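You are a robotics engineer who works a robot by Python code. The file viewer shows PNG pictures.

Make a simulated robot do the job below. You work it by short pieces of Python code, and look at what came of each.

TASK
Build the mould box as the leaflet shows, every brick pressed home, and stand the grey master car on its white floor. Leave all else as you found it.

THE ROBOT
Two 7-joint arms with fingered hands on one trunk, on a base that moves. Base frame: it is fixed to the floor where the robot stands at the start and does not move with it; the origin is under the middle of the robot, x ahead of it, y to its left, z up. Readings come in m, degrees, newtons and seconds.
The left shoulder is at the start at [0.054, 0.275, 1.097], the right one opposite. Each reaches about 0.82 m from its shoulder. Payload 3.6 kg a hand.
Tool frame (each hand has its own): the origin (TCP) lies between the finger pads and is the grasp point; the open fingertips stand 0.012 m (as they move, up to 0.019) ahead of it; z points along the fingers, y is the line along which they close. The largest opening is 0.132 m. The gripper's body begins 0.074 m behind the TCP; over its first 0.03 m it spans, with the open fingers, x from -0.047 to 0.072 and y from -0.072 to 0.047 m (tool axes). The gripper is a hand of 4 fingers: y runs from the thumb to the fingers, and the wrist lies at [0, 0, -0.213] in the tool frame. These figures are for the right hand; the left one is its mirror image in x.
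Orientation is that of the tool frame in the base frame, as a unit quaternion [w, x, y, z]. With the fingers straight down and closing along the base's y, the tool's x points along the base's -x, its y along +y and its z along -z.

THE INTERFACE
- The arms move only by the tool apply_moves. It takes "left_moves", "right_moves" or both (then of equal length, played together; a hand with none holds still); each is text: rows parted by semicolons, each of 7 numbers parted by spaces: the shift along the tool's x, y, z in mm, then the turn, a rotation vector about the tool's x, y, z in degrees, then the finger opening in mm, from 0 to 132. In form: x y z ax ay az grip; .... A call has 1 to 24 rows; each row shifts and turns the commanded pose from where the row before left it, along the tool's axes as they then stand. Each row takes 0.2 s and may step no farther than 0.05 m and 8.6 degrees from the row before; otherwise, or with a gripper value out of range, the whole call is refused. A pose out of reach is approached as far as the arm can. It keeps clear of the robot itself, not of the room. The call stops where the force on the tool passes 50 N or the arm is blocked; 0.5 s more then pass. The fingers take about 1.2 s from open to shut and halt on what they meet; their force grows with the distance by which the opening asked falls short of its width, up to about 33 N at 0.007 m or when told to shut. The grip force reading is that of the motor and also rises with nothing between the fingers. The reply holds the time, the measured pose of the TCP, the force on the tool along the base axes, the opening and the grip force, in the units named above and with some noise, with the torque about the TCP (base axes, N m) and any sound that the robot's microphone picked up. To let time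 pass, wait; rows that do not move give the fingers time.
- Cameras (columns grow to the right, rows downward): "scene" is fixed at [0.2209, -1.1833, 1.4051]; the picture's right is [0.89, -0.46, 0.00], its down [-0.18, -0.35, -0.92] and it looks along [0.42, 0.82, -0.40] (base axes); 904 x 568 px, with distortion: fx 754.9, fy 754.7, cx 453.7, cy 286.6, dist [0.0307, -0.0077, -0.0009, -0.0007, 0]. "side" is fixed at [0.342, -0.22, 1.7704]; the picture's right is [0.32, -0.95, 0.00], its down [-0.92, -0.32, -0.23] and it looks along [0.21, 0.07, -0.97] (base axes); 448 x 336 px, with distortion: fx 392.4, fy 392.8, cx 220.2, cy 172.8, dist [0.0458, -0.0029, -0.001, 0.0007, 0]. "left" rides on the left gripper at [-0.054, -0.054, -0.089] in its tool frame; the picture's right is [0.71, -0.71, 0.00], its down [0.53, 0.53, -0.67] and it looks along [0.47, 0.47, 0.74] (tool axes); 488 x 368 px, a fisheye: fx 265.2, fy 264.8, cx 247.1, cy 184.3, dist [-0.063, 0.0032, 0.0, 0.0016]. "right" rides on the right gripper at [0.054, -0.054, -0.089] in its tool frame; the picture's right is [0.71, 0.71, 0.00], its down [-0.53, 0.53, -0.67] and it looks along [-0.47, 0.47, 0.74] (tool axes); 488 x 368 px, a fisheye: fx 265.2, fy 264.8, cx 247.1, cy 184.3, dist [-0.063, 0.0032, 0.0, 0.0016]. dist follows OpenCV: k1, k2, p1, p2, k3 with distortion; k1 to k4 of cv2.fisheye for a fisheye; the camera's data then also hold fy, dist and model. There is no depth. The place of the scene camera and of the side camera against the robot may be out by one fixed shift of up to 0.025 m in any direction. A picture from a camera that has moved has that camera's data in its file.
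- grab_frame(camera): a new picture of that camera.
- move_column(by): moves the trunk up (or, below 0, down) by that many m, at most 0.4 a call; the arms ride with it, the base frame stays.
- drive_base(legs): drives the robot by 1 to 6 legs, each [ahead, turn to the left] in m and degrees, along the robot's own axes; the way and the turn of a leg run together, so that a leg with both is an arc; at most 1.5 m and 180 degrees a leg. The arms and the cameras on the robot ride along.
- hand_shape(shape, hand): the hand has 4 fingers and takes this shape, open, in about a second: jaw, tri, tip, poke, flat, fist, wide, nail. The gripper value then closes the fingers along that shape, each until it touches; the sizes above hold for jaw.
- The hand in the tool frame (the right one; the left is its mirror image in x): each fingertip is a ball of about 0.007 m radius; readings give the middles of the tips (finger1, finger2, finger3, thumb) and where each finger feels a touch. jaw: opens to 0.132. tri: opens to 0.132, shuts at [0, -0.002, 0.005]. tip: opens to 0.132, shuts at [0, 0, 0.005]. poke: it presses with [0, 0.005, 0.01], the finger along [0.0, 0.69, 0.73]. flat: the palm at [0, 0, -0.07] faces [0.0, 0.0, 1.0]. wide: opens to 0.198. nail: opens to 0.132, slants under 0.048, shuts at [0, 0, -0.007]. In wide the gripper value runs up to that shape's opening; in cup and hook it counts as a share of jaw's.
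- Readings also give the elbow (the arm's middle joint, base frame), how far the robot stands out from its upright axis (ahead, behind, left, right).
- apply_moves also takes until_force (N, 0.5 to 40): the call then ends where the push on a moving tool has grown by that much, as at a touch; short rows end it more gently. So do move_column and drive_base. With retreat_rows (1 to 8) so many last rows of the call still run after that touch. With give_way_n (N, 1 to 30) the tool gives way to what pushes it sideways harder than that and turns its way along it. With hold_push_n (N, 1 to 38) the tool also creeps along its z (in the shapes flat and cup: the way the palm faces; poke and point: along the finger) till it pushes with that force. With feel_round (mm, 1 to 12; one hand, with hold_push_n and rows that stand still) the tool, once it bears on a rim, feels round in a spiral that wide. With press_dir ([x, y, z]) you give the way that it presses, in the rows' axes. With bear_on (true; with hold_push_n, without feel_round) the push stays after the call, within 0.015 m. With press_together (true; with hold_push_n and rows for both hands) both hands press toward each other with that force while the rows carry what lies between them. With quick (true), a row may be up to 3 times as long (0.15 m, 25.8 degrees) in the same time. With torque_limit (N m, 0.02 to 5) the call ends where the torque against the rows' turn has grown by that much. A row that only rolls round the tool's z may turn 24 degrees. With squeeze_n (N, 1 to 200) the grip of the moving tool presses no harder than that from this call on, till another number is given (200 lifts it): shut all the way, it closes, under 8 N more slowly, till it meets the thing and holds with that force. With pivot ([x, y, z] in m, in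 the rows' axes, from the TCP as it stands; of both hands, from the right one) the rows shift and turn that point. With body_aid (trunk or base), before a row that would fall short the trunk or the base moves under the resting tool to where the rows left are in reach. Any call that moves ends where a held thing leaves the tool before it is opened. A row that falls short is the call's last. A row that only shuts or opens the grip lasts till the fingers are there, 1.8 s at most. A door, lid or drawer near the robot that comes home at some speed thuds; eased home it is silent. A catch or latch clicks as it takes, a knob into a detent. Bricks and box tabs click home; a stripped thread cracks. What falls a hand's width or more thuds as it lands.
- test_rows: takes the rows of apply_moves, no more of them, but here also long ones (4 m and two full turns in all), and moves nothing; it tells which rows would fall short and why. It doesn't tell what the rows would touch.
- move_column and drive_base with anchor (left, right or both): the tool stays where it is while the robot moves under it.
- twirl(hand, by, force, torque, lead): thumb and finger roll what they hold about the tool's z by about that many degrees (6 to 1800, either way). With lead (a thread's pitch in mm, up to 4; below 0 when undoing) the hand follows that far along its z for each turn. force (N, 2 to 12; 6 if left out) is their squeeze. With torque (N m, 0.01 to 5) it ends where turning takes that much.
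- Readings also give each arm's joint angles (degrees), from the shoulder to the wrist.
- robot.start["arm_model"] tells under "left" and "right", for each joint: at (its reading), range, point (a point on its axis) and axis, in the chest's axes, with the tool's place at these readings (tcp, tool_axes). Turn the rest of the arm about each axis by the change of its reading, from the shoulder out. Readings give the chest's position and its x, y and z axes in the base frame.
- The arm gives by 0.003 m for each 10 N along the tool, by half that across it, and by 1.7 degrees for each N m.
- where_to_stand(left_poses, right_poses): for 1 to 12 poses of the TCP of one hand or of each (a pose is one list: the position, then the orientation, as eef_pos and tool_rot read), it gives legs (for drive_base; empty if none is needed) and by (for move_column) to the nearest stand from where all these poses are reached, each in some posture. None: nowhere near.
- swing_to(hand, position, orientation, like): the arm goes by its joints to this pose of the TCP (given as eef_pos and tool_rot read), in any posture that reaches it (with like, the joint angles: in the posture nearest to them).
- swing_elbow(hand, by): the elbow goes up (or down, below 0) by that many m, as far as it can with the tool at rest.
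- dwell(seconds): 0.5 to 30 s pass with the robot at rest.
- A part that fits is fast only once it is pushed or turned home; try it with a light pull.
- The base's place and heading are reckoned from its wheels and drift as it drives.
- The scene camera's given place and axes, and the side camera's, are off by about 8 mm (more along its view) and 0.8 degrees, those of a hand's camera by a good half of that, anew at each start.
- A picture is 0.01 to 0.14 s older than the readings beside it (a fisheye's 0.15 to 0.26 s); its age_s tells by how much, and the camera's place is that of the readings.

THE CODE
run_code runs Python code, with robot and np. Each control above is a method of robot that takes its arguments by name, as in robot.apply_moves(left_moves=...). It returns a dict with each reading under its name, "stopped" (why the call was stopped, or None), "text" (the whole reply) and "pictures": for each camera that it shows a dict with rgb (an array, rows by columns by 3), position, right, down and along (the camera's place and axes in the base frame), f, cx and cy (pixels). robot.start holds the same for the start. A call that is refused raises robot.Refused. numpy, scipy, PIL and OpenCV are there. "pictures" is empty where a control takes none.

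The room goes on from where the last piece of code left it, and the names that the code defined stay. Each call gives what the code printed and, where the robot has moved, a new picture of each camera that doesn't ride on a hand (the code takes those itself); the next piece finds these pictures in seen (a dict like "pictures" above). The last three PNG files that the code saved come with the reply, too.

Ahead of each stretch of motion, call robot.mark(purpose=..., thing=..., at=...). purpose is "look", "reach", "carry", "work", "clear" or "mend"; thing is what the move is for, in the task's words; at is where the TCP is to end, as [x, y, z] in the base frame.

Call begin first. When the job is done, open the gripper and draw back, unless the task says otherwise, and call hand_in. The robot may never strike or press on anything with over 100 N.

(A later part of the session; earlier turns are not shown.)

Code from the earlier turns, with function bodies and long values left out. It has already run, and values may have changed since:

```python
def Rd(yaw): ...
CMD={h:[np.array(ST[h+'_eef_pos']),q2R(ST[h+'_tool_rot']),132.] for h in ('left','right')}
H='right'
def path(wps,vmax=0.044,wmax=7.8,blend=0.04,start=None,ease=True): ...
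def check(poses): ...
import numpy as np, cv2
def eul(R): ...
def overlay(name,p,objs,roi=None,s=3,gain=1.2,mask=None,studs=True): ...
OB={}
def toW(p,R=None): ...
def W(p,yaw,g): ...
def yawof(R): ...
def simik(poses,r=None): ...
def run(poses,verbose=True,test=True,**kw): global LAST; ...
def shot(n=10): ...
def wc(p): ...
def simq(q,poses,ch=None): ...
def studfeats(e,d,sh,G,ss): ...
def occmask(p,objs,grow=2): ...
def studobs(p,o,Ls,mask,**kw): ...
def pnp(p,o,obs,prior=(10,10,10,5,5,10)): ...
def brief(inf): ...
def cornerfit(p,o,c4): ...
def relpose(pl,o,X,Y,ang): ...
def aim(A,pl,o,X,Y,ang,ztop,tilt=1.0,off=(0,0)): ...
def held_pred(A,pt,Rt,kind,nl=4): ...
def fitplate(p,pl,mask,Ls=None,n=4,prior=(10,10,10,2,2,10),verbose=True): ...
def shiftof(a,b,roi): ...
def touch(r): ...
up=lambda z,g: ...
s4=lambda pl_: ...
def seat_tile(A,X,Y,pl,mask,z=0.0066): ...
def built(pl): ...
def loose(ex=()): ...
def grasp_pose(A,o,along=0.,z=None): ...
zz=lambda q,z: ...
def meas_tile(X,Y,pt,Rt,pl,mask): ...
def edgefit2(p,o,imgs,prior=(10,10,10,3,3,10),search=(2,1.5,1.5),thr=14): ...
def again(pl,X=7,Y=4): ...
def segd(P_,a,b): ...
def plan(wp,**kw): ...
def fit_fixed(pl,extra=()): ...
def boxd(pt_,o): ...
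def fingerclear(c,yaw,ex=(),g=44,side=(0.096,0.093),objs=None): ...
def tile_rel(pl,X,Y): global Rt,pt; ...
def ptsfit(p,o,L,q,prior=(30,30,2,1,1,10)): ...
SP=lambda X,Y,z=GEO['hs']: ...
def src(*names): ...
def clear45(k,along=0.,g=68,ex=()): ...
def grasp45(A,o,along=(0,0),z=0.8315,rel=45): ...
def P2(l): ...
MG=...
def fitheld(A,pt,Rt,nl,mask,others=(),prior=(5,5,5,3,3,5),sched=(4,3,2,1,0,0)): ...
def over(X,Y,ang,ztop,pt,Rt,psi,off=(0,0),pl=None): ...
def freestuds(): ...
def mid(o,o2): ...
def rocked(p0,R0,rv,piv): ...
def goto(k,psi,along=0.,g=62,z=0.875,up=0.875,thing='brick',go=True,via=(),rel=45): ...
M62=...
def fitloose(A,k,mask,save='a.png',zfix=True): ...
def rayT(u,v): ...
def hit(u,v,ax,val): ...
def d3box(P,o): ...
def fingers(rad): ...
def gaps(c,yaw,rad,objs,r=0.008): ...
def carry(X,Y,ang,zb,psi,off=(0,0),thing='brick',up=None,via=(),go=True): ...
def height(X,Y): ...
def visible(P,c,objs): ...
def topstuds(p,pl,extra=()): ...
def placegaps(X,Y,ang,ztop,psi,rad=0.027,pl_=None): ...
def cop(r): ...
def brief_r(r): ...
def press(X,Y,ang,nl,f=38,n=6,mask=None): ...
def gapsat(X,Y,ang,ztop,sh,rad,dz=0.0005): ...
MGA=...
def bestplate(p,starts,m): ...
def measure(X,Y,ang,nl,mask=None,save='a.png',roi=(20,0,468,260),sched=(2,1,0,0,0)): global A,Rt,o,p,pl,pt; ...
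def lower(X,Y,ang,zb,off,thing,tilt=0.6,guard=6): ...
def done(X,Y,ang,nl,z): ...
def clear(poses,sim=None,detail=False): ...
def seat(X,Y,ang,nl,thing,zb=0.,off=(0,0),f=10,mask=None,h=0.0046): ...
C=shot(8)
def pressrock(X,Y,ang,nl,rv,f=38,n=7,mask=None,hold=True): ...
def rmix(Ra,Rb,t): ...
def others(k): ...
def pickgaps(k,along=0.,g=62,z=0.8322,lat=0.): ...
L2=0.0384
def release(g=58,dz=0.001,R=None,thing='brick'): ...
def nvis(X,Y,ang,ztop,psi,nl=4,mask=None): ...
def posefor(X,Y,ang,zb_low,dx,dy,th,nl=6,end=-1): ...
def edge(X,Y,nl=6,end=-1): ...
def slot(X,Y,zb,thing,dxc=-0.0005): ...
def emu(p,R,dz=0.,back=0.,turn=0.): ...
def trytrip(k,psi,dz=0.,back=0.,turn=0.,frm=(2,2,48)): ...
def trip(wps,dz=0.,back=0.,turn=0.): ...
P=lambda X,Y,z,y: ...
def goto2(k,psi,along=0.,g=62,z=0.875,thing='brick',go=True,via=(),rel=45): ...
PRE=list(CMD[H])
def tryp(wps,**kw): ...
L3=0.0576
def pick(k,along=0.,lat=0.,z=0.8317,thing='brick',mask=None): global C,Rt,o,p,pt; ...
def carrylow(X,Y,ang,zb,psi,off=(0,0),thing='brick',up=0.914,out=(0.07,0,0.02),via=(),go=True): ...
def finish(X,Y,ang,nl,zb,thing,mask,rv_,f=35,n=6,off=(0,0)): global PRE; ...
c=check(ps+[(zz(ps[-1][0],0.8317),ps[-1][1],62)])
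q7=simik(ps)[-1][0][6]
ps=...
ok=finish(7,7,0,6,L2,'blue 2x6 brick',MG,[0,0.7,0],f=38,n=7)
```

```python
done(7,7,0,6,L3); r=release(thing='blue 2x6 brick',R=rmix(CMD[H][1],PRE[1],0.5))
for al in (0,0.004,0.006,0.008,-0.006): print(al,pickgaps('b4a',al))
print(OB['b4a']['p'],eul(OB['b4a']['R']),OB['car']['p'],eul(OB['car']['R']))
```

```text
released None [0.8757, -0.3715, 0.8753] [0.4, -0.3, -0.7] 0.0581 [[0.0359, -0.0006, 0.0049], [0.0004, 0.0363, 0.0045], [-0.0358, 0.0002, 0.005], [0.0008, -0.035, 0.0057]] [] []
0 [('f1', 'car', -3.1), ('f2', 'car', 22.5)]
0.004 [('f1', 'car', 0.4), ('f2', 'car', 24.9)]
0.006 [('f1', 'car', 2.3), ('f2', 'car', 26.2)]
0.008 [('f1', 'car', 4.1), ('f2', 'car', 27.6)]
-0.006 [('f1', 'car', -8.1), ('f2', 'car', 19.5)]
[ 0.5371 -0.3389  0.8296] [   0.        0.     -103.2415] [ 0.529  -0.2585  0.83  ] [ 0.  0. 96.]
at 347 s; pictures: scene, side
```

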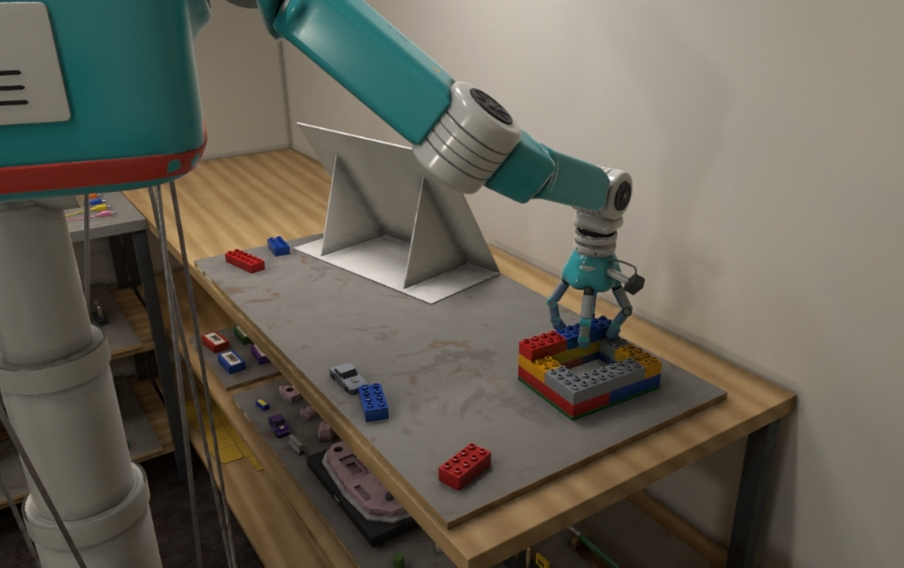

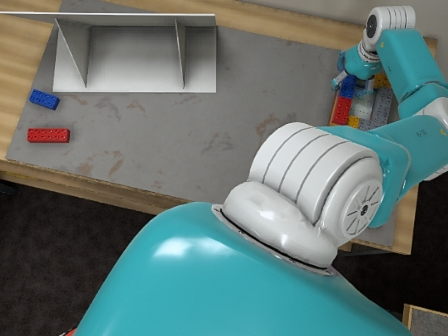

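```python
def gohover(k,psi,along,g=62,z=0.858,up=0.905,via=(),thing='brick',go=True,rel=45,zdown=0.8317):
    o_=OB[k]; y=eul(o_['R'])[2]+rel; y=psi+(y-psi+45)%90-45; c=o_['p']+o_['R'].apply([along,0,0])
    p0,R0,g0=CMD[H]; q,R,_=W(zz(c,z),y,g); first=(p0+[0,0,0.02],R0,g0)
    wp=[(zz(p0,up),Rd(yawof(R0)),g0)]+list(via)+[(q,R,g)]
    ps=[first]+path(wp,blend=0.02,vmax=0.042,start=first); sim=simik(ps); Qs=np.array([s[0] for s in sim])
    c1=check(ps+[(zz(q,zdown),R,g)])
    print(len(ps),'rows;',c1,'; stand',clear(ps,sim),'; joints',np.round(Qs.min(0)),np.round(Qs.max(0)),'end',np.round(Qs[-1]),'yaw',round(y,1))
    print([np.round(toW(x[0]),3).tolist() for x in ps])
    if go and c1=='every row is in reach':
        robot.mark(purpose='reach',thing=thing,at=list(map(float,q))); r=run(ps); print(r['right_fingertips'])
    return ps
ps=gohover('b4a',32,0.007,up=0.908,via=[W([0.72,-0.35,0.905],40,62),W([0.59,-0.346,0.868],33,62)],go=False)
```

```text
11 rows; every row is in reach ; stand [(0.246, 'fore', 4), (0.25, 'hand', 4), (0.274, 'f3', 4)] ; joints [ -61.   -3.   14.   70. -160.   66.   67.] [ -38.   40.   38.  120. -120.   75.  106.] end [ -61.   -3.   14.  120. -160.   66.  106.] yaw 31.8
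[[0.867, -0.38, 0.895], [0.858, -0.378, 0.905], [0.823, -0.371, 0.907], [0.783, -0.363, 0.906], [0.745, -0.355, 0.906], [0.707, -0.35, 0.901], [0.669, -0.348, 0.891], [0.632, -0.347, 0.88], [0.593, -0.346, 0.869], [0.554, -0.346, 0.861], [0.536, -0.346, 0.858]]
at 347 s; pictures: scene, side
```

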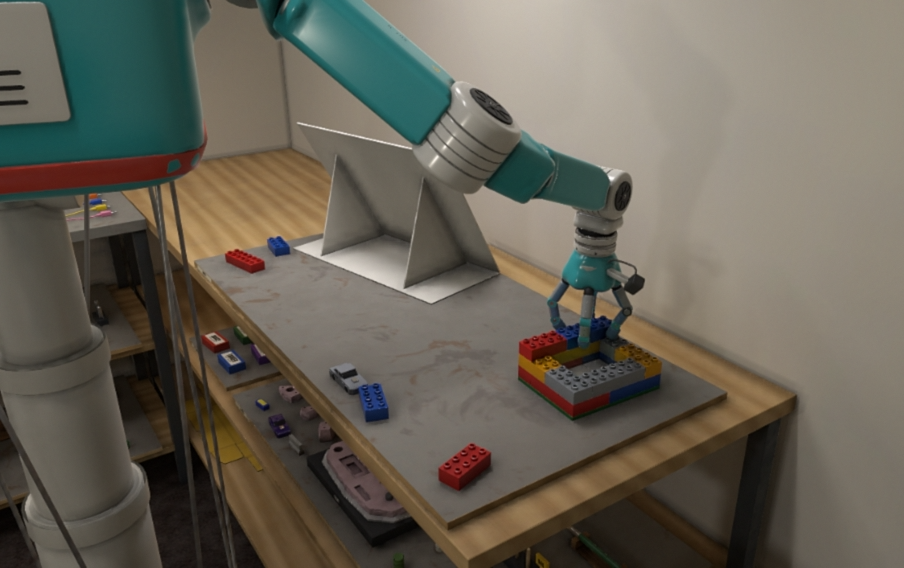

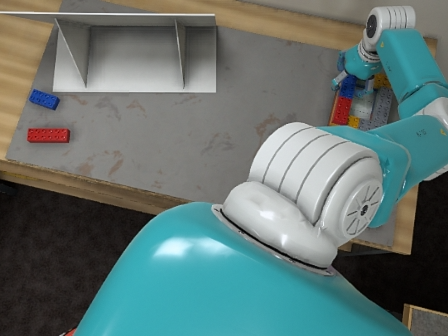

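```python
ps=gohover('b4a',32,0.007,up=0.908,via=[W([0.72,-0.35,0.905],40,62),W([0.59,-0.346,0.868],33,62)],thing='blue 2x4 brick')
A=shot(); o=OB['b4a']=fitloose(A,'b4a',M62); p=wc(A); overlay('b.png',p,[o,OB['car']],s=2)
```

```text
11 rows; every row is in reach ; stand [(0.246, 'fore', 4), (0.25, 'hand', 4), (0.274, 'f3', 4)] ; joints [ -61.   -3.   14.   70. -160.   66.   67.] [ -38.   40.   38.  120. -120.   75.  106.] end [ -61.   -3.   14.  120. -160.   66.  106.] yaw 31.8
[[0.867, -0.38, 0.895], [0.858, -0.378, 0.905], [0.823, -0.371, 0.907], [0.783, -0.363, 0.906], [0.745, -0.355, 0.906], [0.707, -0.35, 0.901], [0.669, -0.348, 0.891], [0.632, -0.347, 0.88], [0.593, -0.346, 0.869], [0.554, -0.346, 0.861], [0.536, -0.346, 0.858]]
{'stopped': None, 'time': 350.0, 'right_eef_pos': [0.5448, -0.3432, 0.8574], 'right_tool_rot': [0.002, -0.28, 0.96, -0.001], 'right_wrist_force': [-0.5, -0.1, -0.6], 'right_wrist_torque': [0.04, 0.0, 0.0], 'right_opening': 0.0609, 'right_grip_force': 0.0, 'right_joint angles': [-60.8, -4.4, 14.5, 120.3, -160.5, 66.2, 104.0], 'right_elbow': [0.3628, -0.5221, 1.2136], 'robot x, y, heading': [0.1718, -0.2509, 81.8]}
["right joints allow a turn about the tool's z of: [0.0, -330.0]", 'stops so far: 1']
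[[0.0372, 0.0006, 0.0053], [0.0002, 0.0372, 0.0054], [-0.0367, 0.0002, 0.0056], [0.0003, -0.0374, 0.0048]]
b4a [ 0.5328 -0.3386  0.8283] [   0.     0.  -103.2] shift [-4.3  0.4 -1.3] last [ 0.03  0.11 -0.16  0.    0.   -0.02] [23.7]
at 350 s; pictures: scene, side, a.png, b.png
```

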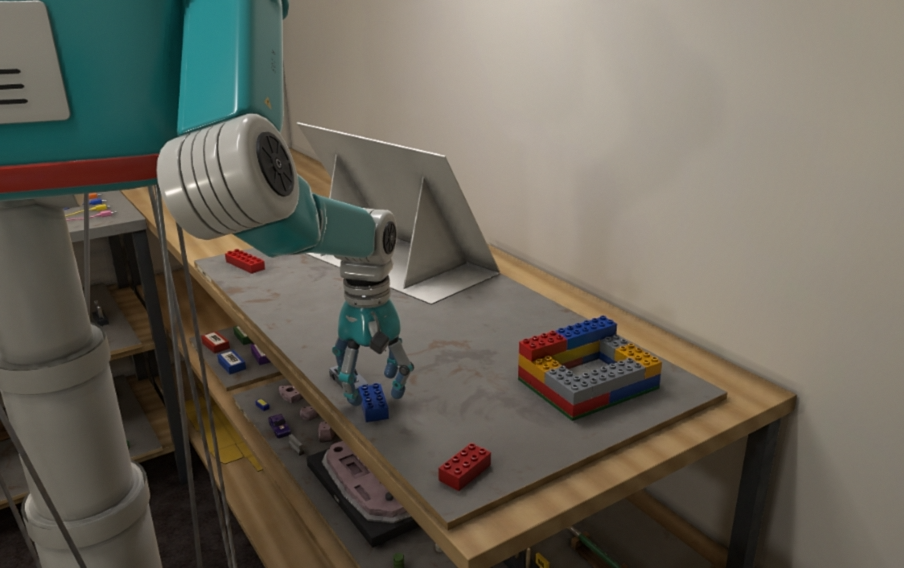

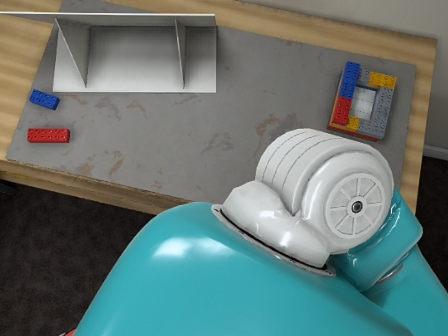

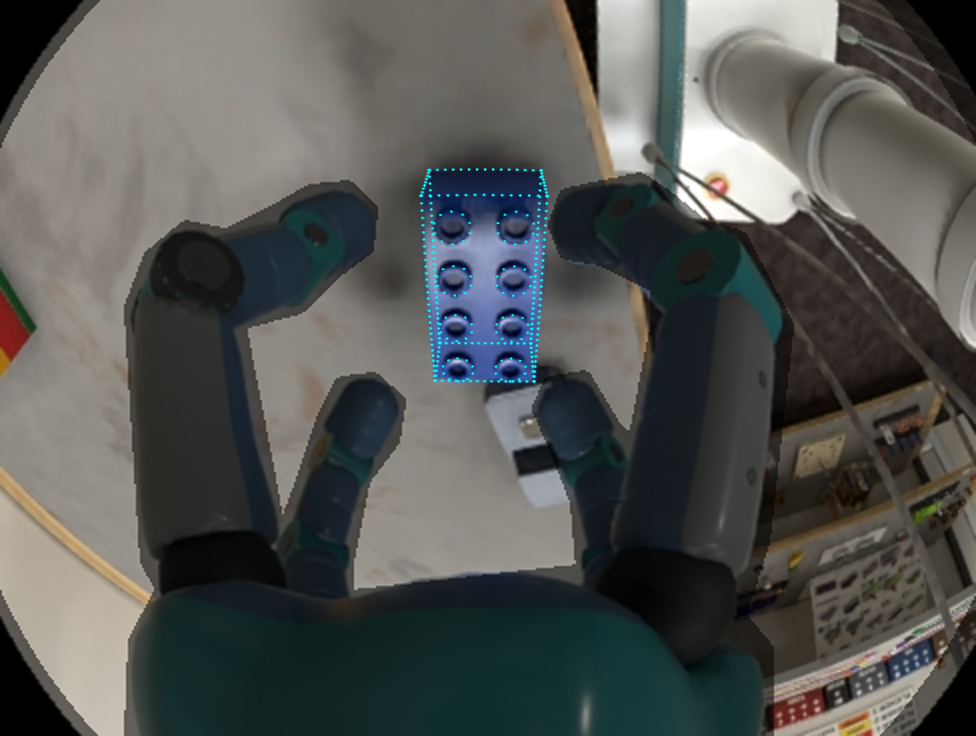

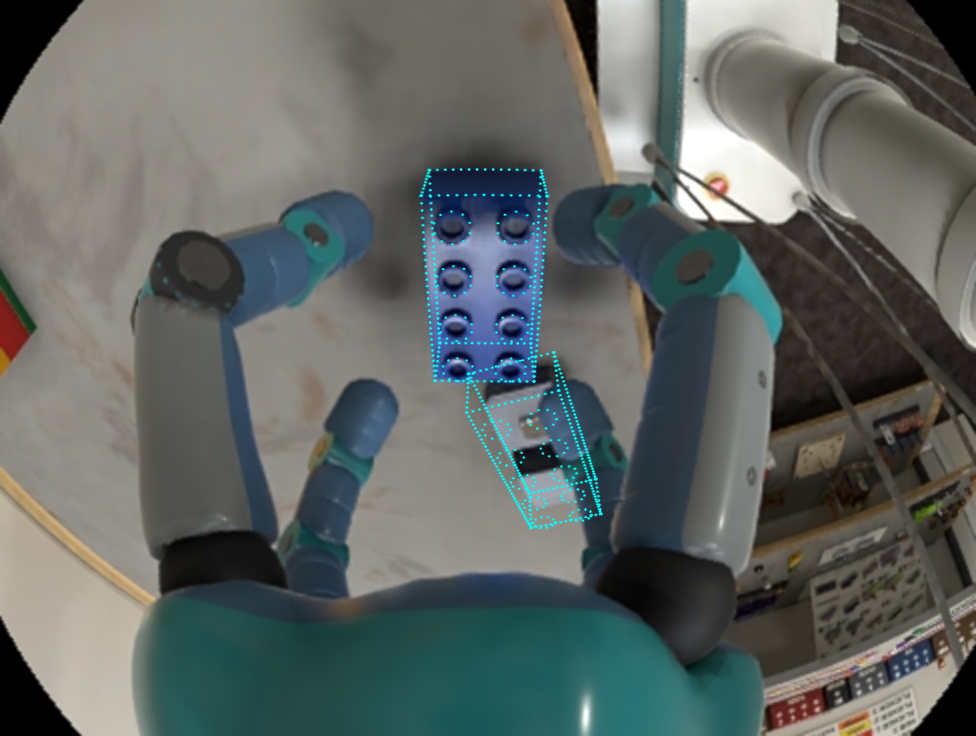

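```python
from PIL import Image
Acar1=A
im=Image.fromarray(np.clip(p['rgb'],0,255).astype(np.uint8)).crop((220,160,320,270)).resize((900,990),Image.LANCZOS); im.save('a.png')
for al in (0.004,0.006,0.008): print(al,pickgaps('b4a',al))
```

```text
0.004 [('f1', 'car', 2.7), ('f2', 'car', 22.2)]
0.006 [('f1', 'car', 4.3), ('f2', 'car', 23.6)]
0.008 [('f1', 'car', 6.1), ('f2', 'car', 25.1)]
at 350 s; pictures: a.png
```

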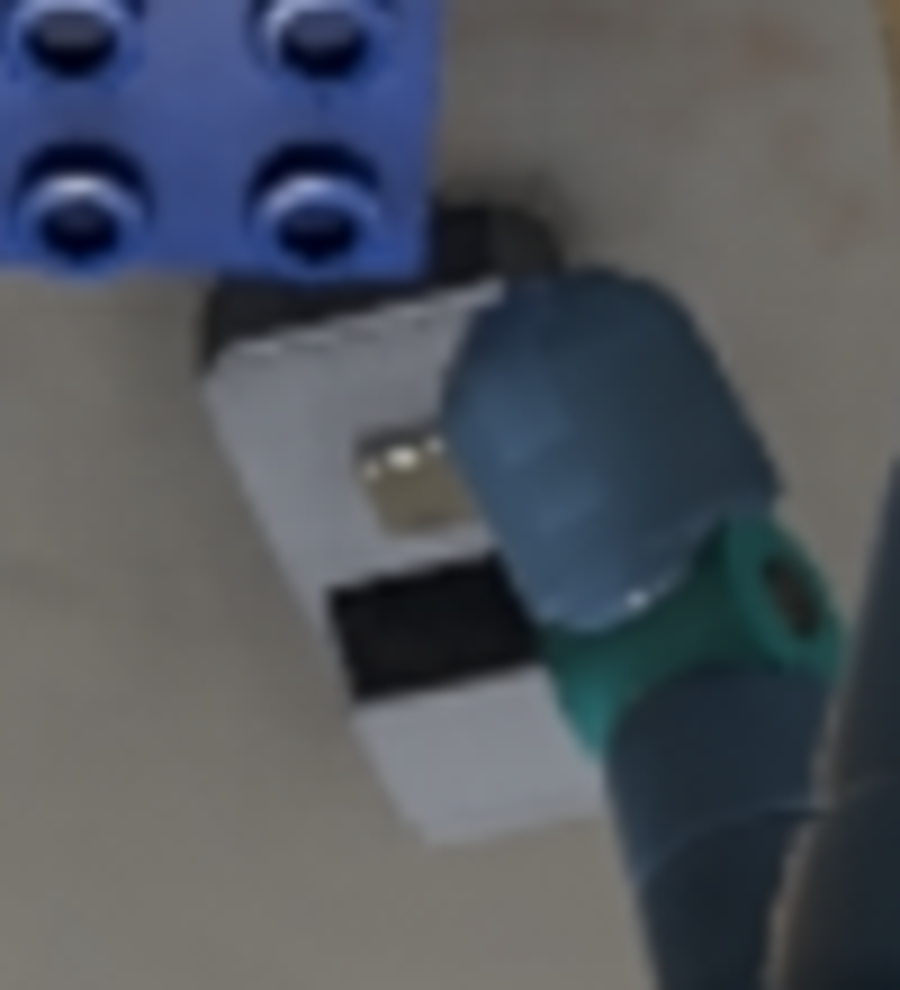

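```python
ok=pick('b4a',0.006,0.,0.8317,'blue 2x4 brick',MGA); print(ok); Acar2=C
pl=OB['plate']
ps=carrylow(1,4,90,L3+0.009,48,off=(0,-0.0013),thing='blue 2x4 brick',up=0.914,out=(0.06,-0.01,0.024),go=False)
```

```text
None [0.5415, -0.3407, 0.8324] [-0.6, -0.7, -0.1] []
0.045 32.6 [-0.3, 0.1, 0.1] [[0.0275, -0.0002, 0.0038], [-0.0001, 0.0266, 0.0037], [-0.0268, -0.0003, 0.0041], [0.0002, -0.0276, 0.0042]] ['right_touch: [[0.0254, -0.0033, 0.0062], [-0.0027, 0.025, 0.0059], [-0.0242, 0.0026, 0.0058], [0.0015, -0.0253, 0.0031]]']
held [-4.7  3.6  1.4] [ 0.03  0.08 -0.07 -0.05 -0.01  0.01] [14.8]
True
10 rows; every row is in reach ; joints [ -60.    0.   11.   91. -161.   62.   74.] [ -58.   33.   31.  118. -118.   65.  110.] end [ -58.   33.   31.   91. -118.   62.   74.] yaw 48.8
[[0.532, -0.344, 0.842], [0.543, -0.346, 0.85], [0.578, -0.353, 0.854], [0.611, -0.364, 0.862], [0.642, -0.378, 0.872], [0.673, -0.392, 0.881], [0.704, -0.407, 0.892], [0.735, -0.421, 0.902], [0.765, -0.435, 0.91], [0.774, -0.439, 0.904]]
at 352 s; pictures: scene, side, a.png
```

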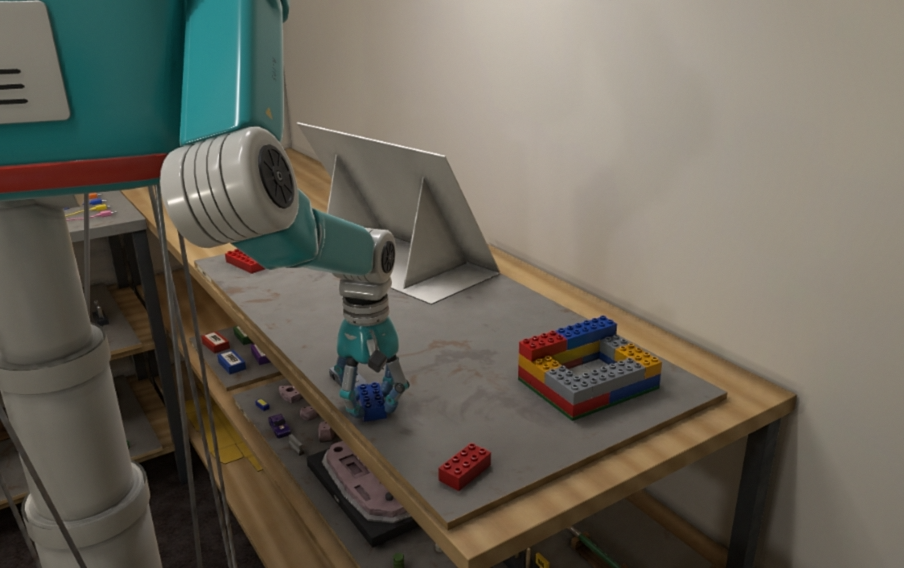

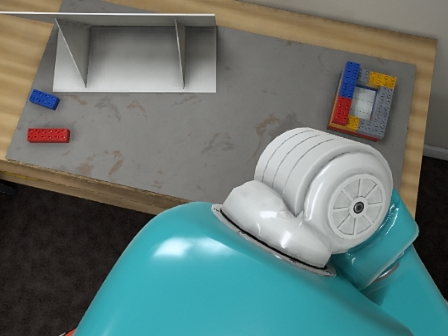

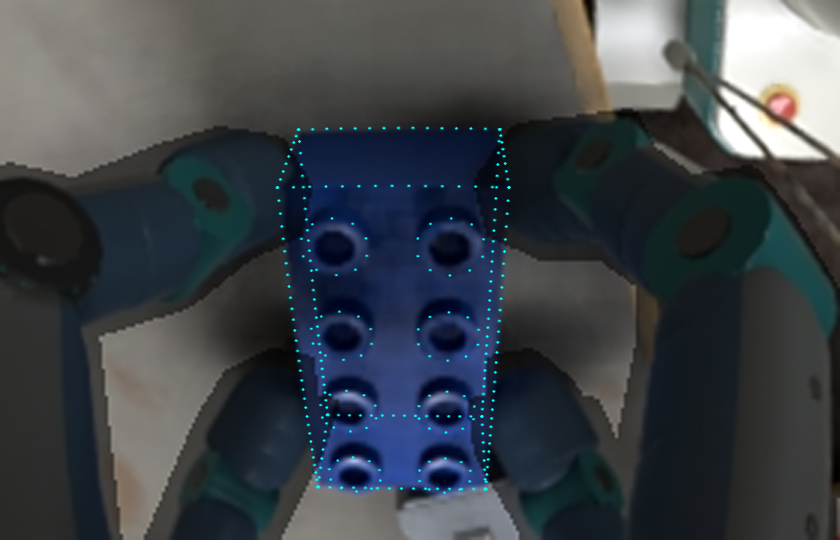

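```python
ps=carrylow(1,4,90,L3+0.009,48,off=(0,-0.0013),thing='blue 2x4 brick',up=0.914,out=(0.06,-0.01,0.024),via=[W([0.70,-0.412,0.906],44,0)])
measure(1,4,90,4,MGA)
```

```text
10 rows; every row is in reach ; joints [ -62.    0.   11.   91. -161.   62.   75.] [ -58.   33.   31.  118. -117.   66.  110.] end [ -58.   33.   31.   91. -117.   62.   75.] yaw 48.8
[[0.532, -0.344, 0.842], [0.543, -0.346, 0.85], [0.578, -0.353, 0.854], [0.61, -0.364, 0.864], [0.639, -0.38, 0.878], [0.669, -0.396, 0.891], [0.699, -0.411, 0.904], [0.732, -0.424, 0.909], [0.765, -0.436, 0.912], [0.774, -0.439, 0.904]]
{'stopped': None, 'time': 354.8, 'right_eef_pos': [0.7838, -0.4324, 0.907], 'right_tool_rot': [-0.002, -0.414, 0.91, 0.0], 'right_wrist_force': [0.1, 0.7, -0.4], 'right_wrist_torque': [-0.03, 0.01, 0.0], 'right_opening': 0.0457, 'right_grip_force': 32.7, 'right_joint angles': [-56.4, 29.6, 35.8, 91.5, -120.3, 66.8, 71.8], 'right_elbow': [0.5499, -0.5421, 1.2504], 'robot x, y, heading': [0.1718, -0.2509, 81.8]}
["right joints allow a turn about the tool's z of: [140.0, -250.0]", 'stops so far: 1']
[[0.0275, -0.0002, 0.0038], [-0.0001, 0.0266, 0.0037], [-0.0268, -0.0003, 0.0041], [-0.0008, -0.0263, 0.0038]] ['right_touch: [[0.0244, -0.0028, 0.0077], [-0.0026, 0.0251, 0.0074], [-0.0248, 0.0033, 0.0061], [0.0017, -0.0237, 0.0041]]']
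plate [ 0.8382 -0.4301  0.8164] [-0.16  0.06  2.71] n 29 med 0.12 | held [-4.8  4.1  0.2] err [16.8]
rel [ 0.2   0.37 87.98 -0.22 -1.06  0.01] [ 0.21  0.11 88.58 -0.87 -1.37 -0.05] 8 0.19
at 355 s; pictures: scene, side, a.png
```

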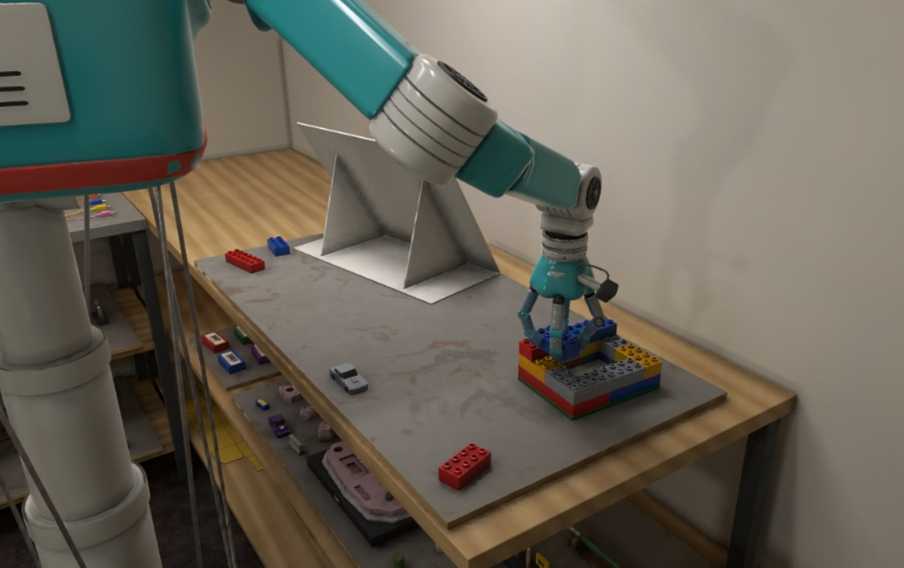

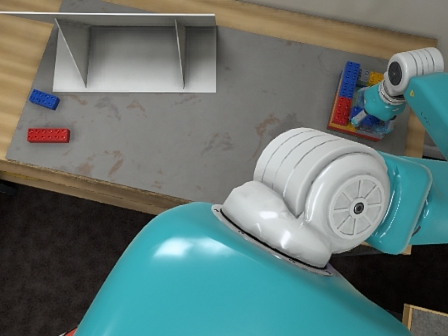

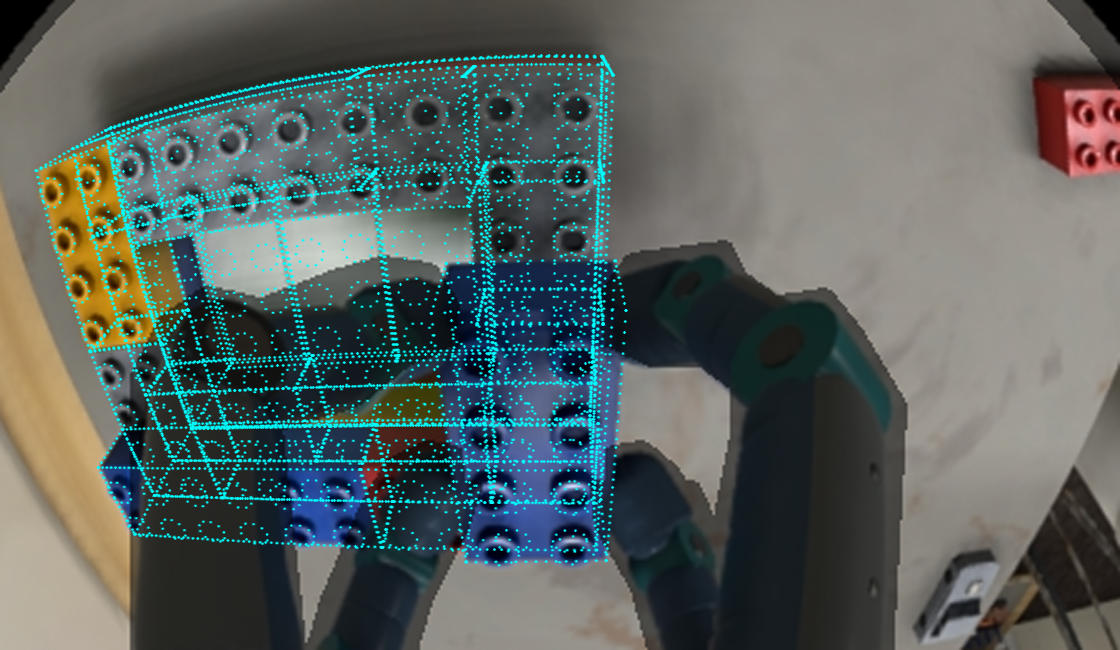

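```python
r=lower(1,4,90,L2+0.0056,(0,-0.0013),'blue 2x4 brick'); measure(1,4,90,4,MGA,save=None)
```

```text
stopped in row 5 (right hand): the force on the tool changed by as much as was asked; the commanded pose now lies on the row's line, as far along as the tool got [0.7833, -0.4335, 0.8798] cmd [ 0.7833 -0.4341  0.8788] [-0.3, -0.6, 1.3] [0.01, 0.04, 0.01]
plate [ 0.8382 -0.4297  0.8169] [-0.35  0.12  2.61] n 32 med 0.12 | held [-4.7  4.  -0. ] err [16.3]
rel [ 0.75 -1.46 62.13  0.03 -0.67  0.04] [ 0.73 -1.27 62.31 -0.11 -0.77  0.1 ] 8 0.18
at 357 s; pictures: scene, side
```

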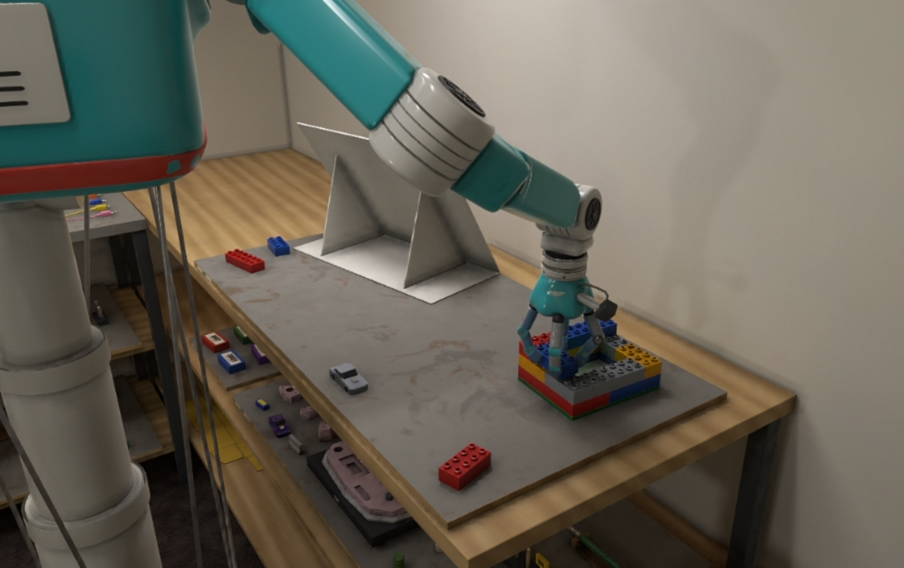

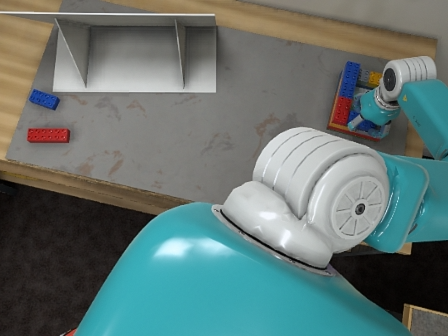

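```python
seat(1,4,90,4,'blue 2x4 brick',zb=L2,mask=MGA,h=0.005,f=11); PRE=list(CMD[H])
```

```text
slid [0.5, -0.2, 0.4]
None t 359.4 [0.782, -0.4327, 0.8776] cmd [ 0.7822 -0.4323  0.8736] F [-1.0, -1.1, 9.6] T [0.03, 0.03, 0.01] cop [-1.8  5.3] brick at [0.1 6.1] []
plate [ 0.8383 -0.4292  0.817 ] [-0.29  0.24  2.57] n 33 med 0.11 | held [-4.7  4.  -0. ] err [16.0]
rel [-0.23 -0.44 60.87  0.08 -0.86  0.05] [-0.25 -0.15 60.89  0.06 -0.83  0.13] 8 0.19
at 359 s; pictures: scene, side, a.png
```

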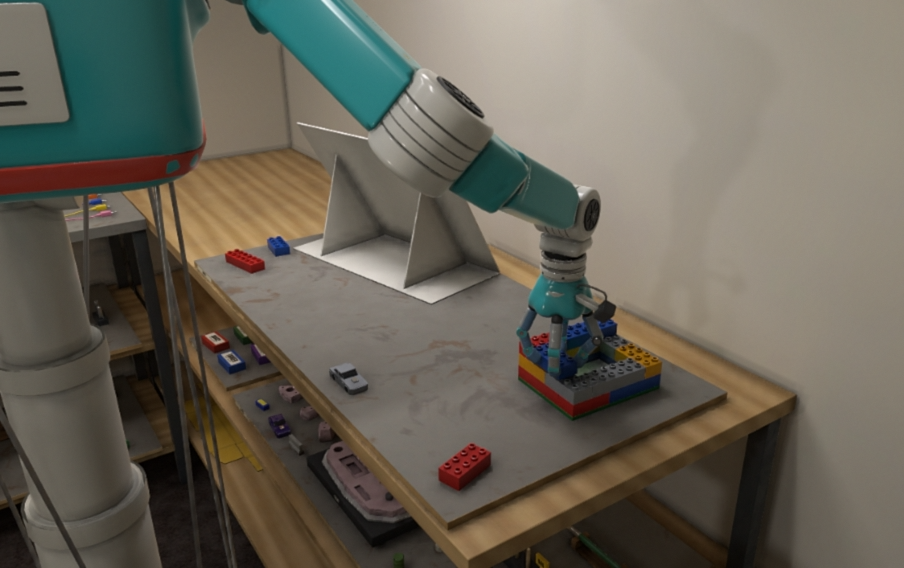

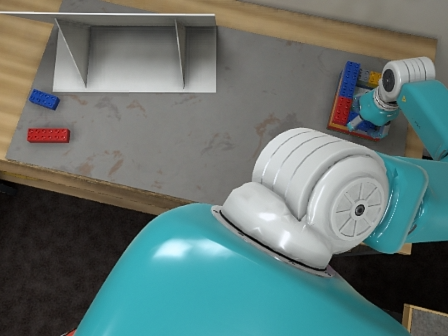

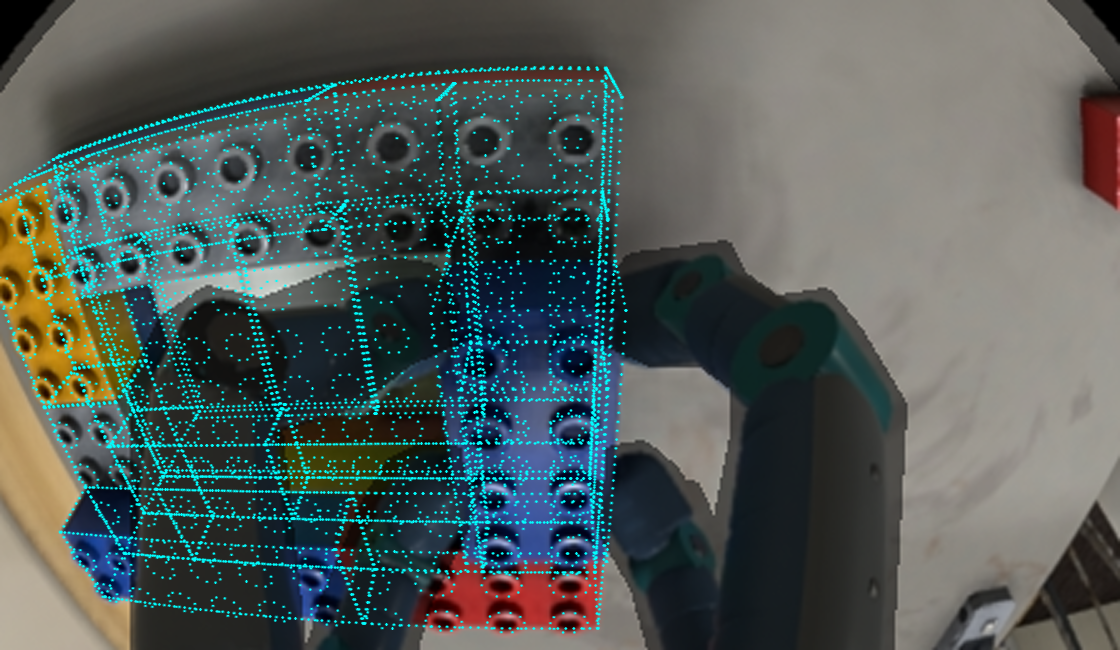

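```python
ok=pressrock(1,4,90,4,np.array([-1.2,0.6,0]),f=35,n=6,mask=MGA); print(ok)
```

```text
None t 360.8 [0.7824, -0.4325, 0.8745] cmd [ 0.7826 -0.4322  0.8589] F [-4.0, -1.5, 33.4] T [0.2, 0.2, -0.02] cop [-3.8  6.9] brick at [0.1 6.2] ['heard: click']
[[0.0275, -0.0002, 0.0038], [-0.0001, 0.0266, 0.0037], [-0.0268, 0.0002, 0.0023], [-0.0002, -0.0255, 0.0025]] ['right_touch: [[0.0246, -0.0033, 0.007], [-0.003, 0.0257, 0.008], [-0.0252, 0.0032, 0.0071], [0.0016, -0.0236, 0.0035]]']
plate [ 0.8371 -0.4286  0.8182] [-0.21  0.02  2.74] n 36 med 0.13 | held [-4.7  4.  -0.8] err [16.7]
rel [ 0.07 -0.45 57.8   0.1   0.45  0.08] [ 0.05  0.03 57.61  0.16  0.32  0.18] 8 0.28
True
at 361 s; pictures: scene, side, a.png
```

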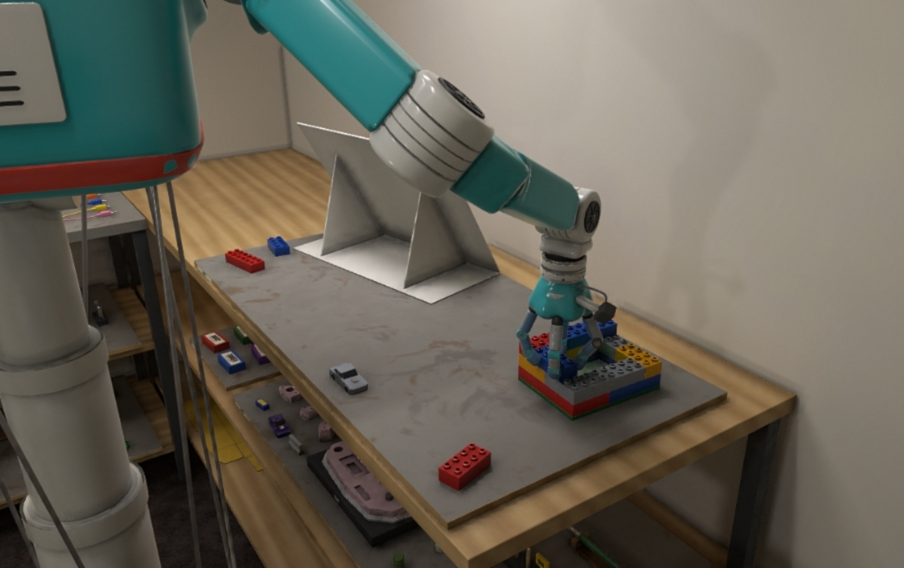

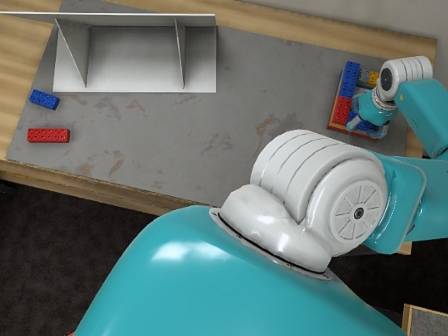

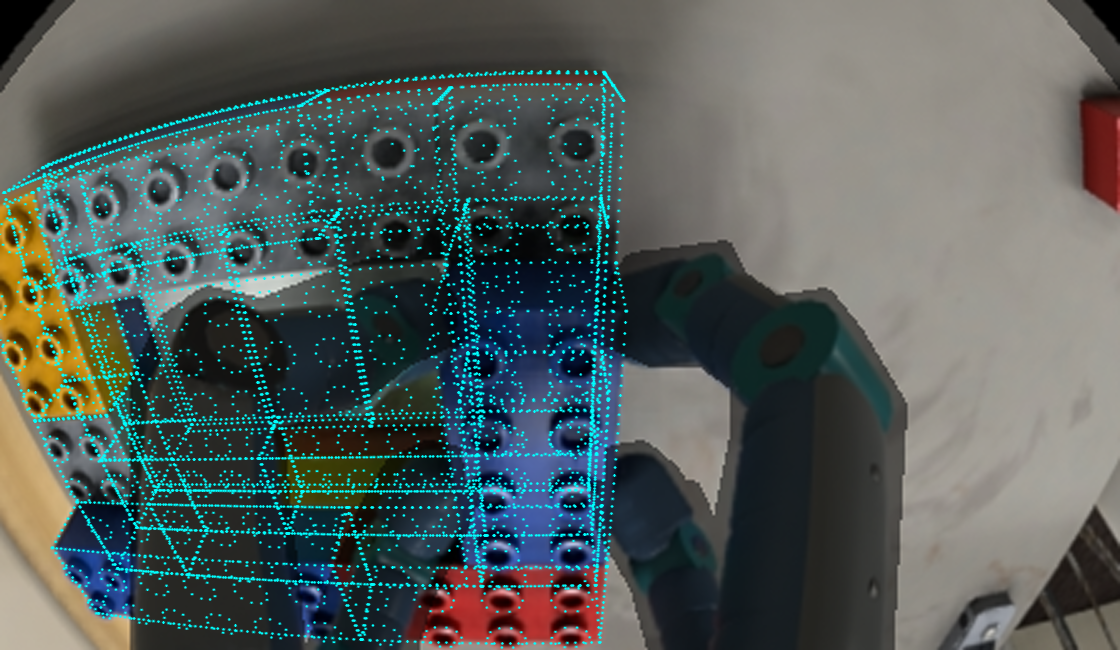

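```python
done(1,4,90,4,L3); r=release(thing='blue 2x4 brick',R=rmix(CMD[H][1],PRE[1],0.5))
for psi,al in ((-22,0.006),(68,0.006),(158,-0.006)):
    ps=gohover('r4d',psi,al,up=0.908,z=0.862,via=[W([0.70,-0.475,0.90],(psi+48)/2,62)],go=False)
```

```text
released None [0.7829, -0.4328, 0.8757] [0.0, 0.4, -0.8] 0.0584 [[0.036, -0.0003, 0.0044], [0.0003, 0.0358, 0.006], [-0.0343, 0.0002, 0.005], [0.0001, -0.0364, 0.0055]] [] []
12 rows; right hand would fall short: row 12 (row 12: the arm would meet the robot's body; short by 0.006 m and 2.0 degrees; another posture of the arm reaches the last pose; with body_aid the robot looks for a place from which the rows are in reach) ; stand [(0.322, 'fore', 0), (0.329, 'hand', 0), (0.351, 'f3', 0)] ; joints [ -63.  -10.   34.   89. -134.   63.   71.] [ -55.   30.   44.  102. -120.   67.  115.] end [ -63.  -10.   44.  101. -134.   63.  115.] yaw -22.1
[[0.773, -0.439, 0.896], [0.769, -0.441, 0.905], [0.755, -0.448, 0.906], [0.74, -0.455, 0.904], [0.725, -0.463, 0.903], [0.71, -0.47, 0.901], [0.691, -0.479, 0.897], [0.665, -0.49, 0.889], [0.64, -0.501, 0.882], [0.614, -0.512, 0.874], [0.588, -0.523, 0.866], [0.576, -0.529, 0.862]]
8 rows; right hand would fall short: row 8 (row 8: the arm would meet the robot's body; short by 0.007 m and 0.0 degrees; another posture of the arm reaches the last pose; with body_aid the robot looks for a place from which the rows are in reach) ; stand [(0.322, 'fore', 0), (0.329, 'hand', 0), (0.351, 'f3', 0)] ; joints [ -63.  -10.   33.   89. -134.   63.   26.] [ -55.   30.   44.  102. -120.   66.   71.] end [ -63.  -10.   44.  101. -134.   63.   26.] yaw 67.9
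[[0.773, -0.439, 0.896], [0.764, -0.443, 0.905], [0.731, -0.459, 0.903], [0.696, -0.476, 0.898], [0.661, -0.492, 0.888], [0.627, -0.507, 0.878], [0.592, -0.521, 0.867], [0.576, -0.529, 0.862]]
17 rows; every row is in reach ; stand [(0.322, 'fore', 0), (0.329, 'hand', 0), (0.349, 'f3', 1)] ; joints [ -63.   -8.   31.   89. -134.   61.  -62.] [ -55.   30.   43.  102. -119.   66.   71.] end [ -63.   -8.   43.  101. -134.   63.  -62.] yaw 157.9
[[0.773, -0.439, 0.896], [0.77, -0.44, 0.906], [0.761, -0.445, 0.907], [0.751, -0.45, 0.906], [0.741, -0.455, 0.905], [0.731, -0.459, 0.903], [0.721, -0.464, 0.902], [0.711, -0.469, 0.901], [0.701, -0.474, 0.9], [0.687, -0.481, 0.896], [0.672, -0.487, 0.891], [0.656, -0.494, 0.885], [0.641, -0.501, 0.88], [0.625, -0.507, 0.875], [0.61, -0.514, 0.87], [0.594, -0.521, 0.865], [0.587, -0.524, 0.862]]
at 363 s; pictures: scene, side
```

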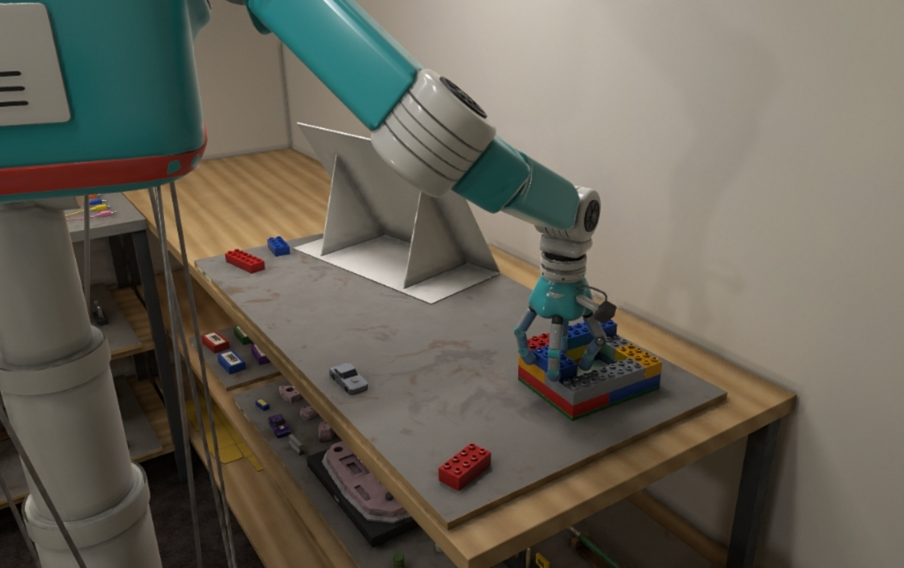

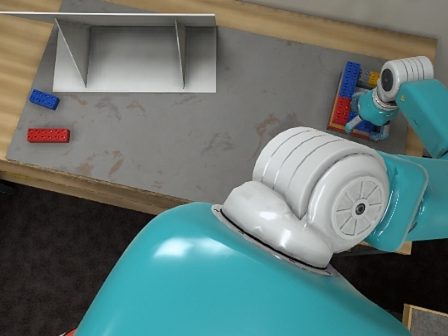

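```python
o_=OB['r4d']
for psi,al in ((-22,0.006),(68,-0.006)):
  for dx in (0,-0.005):
    for z in (0.858,0.852,0.845):
        c=o_['p']+o_['R'].apply([al,0,0])+[dx,0,0]
        wps=[(zz(CMD[H][0],0.908),Rd(48),58),W([0.70,-0.475,0.895],(psi+48)/2,62),W([0.62,-0.51,z+0.004],psi,62),W(zz(c,z),psi,62),W(zz(c,0.8317),psi,62)]
        print(psi,al,dx,z,tryp(wps)[1:])
```

```text
-22 0.006 0 0.858 ('ok', [-61, -8, 41, 94, -134, 58, 116])
-22 0.006 0 0.852 ('ok', [-62, -7, 40, 94, -134, 57, 116])
-22 0.006 0 0.845 ('ok', [-62, -7, 40, 94, -134, 57, 117])
-22 0.006 -0.005 0.858 ('ok', [-61, -9, 42, 95, -135, 58, 115])
-22 0.006 -0.005 0.852 ('ok', [-62, -8, 41, 95, -134, 57, 116])
-22 0.006 -0.005 0.845 ('ok', [-62, -7, 40, 95, -134, 57, 116])
68 -0.006 0 0.858 ('ok', [-61, -5, 39, 94, -134, 57, 28])
68 -0.006 0 0.852 ('ok', [-62, -4, 38, 94, -133, 57, 29])
68 -0.006 0 0.845 ('ok', [-62, -3, 37, 94, -133, 56, 30])
68 -0.006 -0.005 0.858 ('ok', [-61, -6, 40, 95, -134, 57, 28])
68 -0.006 -0.005 0.852 ('ok', [-62, -6, 39, 95, -134, 57, 28])
68 -0.006 -0.005 0.845 ('ok', [-62, -5, 38, 95, -133, 56, 29])
at 363 s; pictures: scene, side
```

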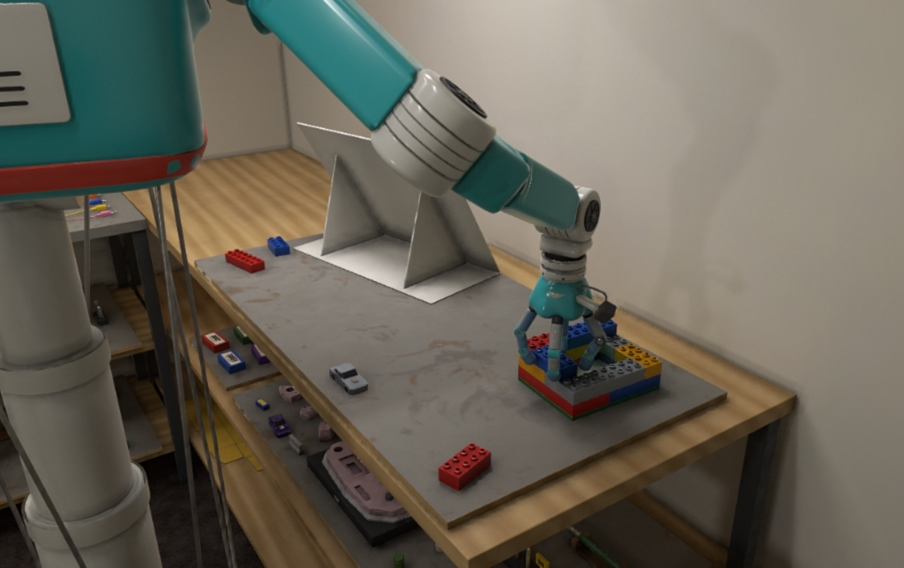

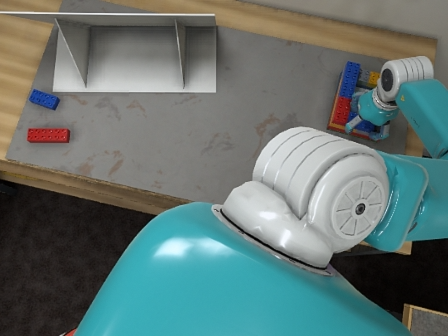

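```python
ps=gohover('r4d',-22,0.006,up=0.908,z=0.855,via=[W([0.70,-0.475,0.895],13,62),W([0.62,-0.51,0.860],-14,62)],thing='red 2x4 brick')
A=shot(); o=OB['r4d']=fitloose(A,'r4d',M62)
```

```text
12 rows; every row is in reach ; stand [(0.322, 'fore', 0), (0.329, 'hand', 0), (0.351, 'f3', 0)] ; joints [ -63.   -9.   34.   89. -134.   61.   71.] [ -55.   30.   43.  100. -120.   67.  117.] end [ -63.   -9.   43.   99. -134.   61.  116.] yaw -22.1
[[0.773, -0.439, 0.896], [0.769, -0.441, 0.905], [0.755, -0.448, 0.905], [0.74, -0.455, 0.902], [0.724, -0.463, 0.899], [0.709, -0.471, 0.897], [0.691, -0.479, 0.891], [0.669, -0.488, 0.882], [0.647, -0.498, 0.872], [0.625, -0.508, 0.863], [0.593, -0.521, 0.857], [0.576, -0.529, 0.855]]
{'stopped': None, 'time': 365.8, 'right_eef_pos': [0.5955, -0.5217, 0.8551], 'right_tool_rot': [0.001, 0.174, 0.985, 0.0], 'right_wrist_force': [-0.2, 0.0, 0.1], 'right_wrist_torque': [0.0, 0.0, 0.01], 'right_opening': 0.0619, 'right_grip_force': 0.1, 'right_joint angles': [-64.8, -5.6, 38.9, 99.4, -132.6, 59.1, 118.4], 'right_elbow': [0.3575, -0.538, 1.2348], 'robot x, y, heading': [0.1718, -0.2509, 81.8]}
["right hand out of reach, approached as far as the arm can: row 12 (row 12: the arm would meet the robot's body; short by 0.009 m and 2.0 degrees)", "right joints allow a turn about the tool's z of: [0.0, -290.0]", 'stops so far: 1']
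[[0.037, -0.0007, 0.0053], [0.0002, 0.0366, 0.0048], [-0.0365, 0.0, 0.0049], [0.0004, -0.0366, 0.0053]]
r4d [ 0.5829 -0.5266  0.8282] [   0.    0. -157.] shift [ 1.8 -0.2 -0.9] last [ 0.03  0.01 -0.06  0.    0.    0.01] [15.1]
at 366 s; pictures: scene, side, a.png
```

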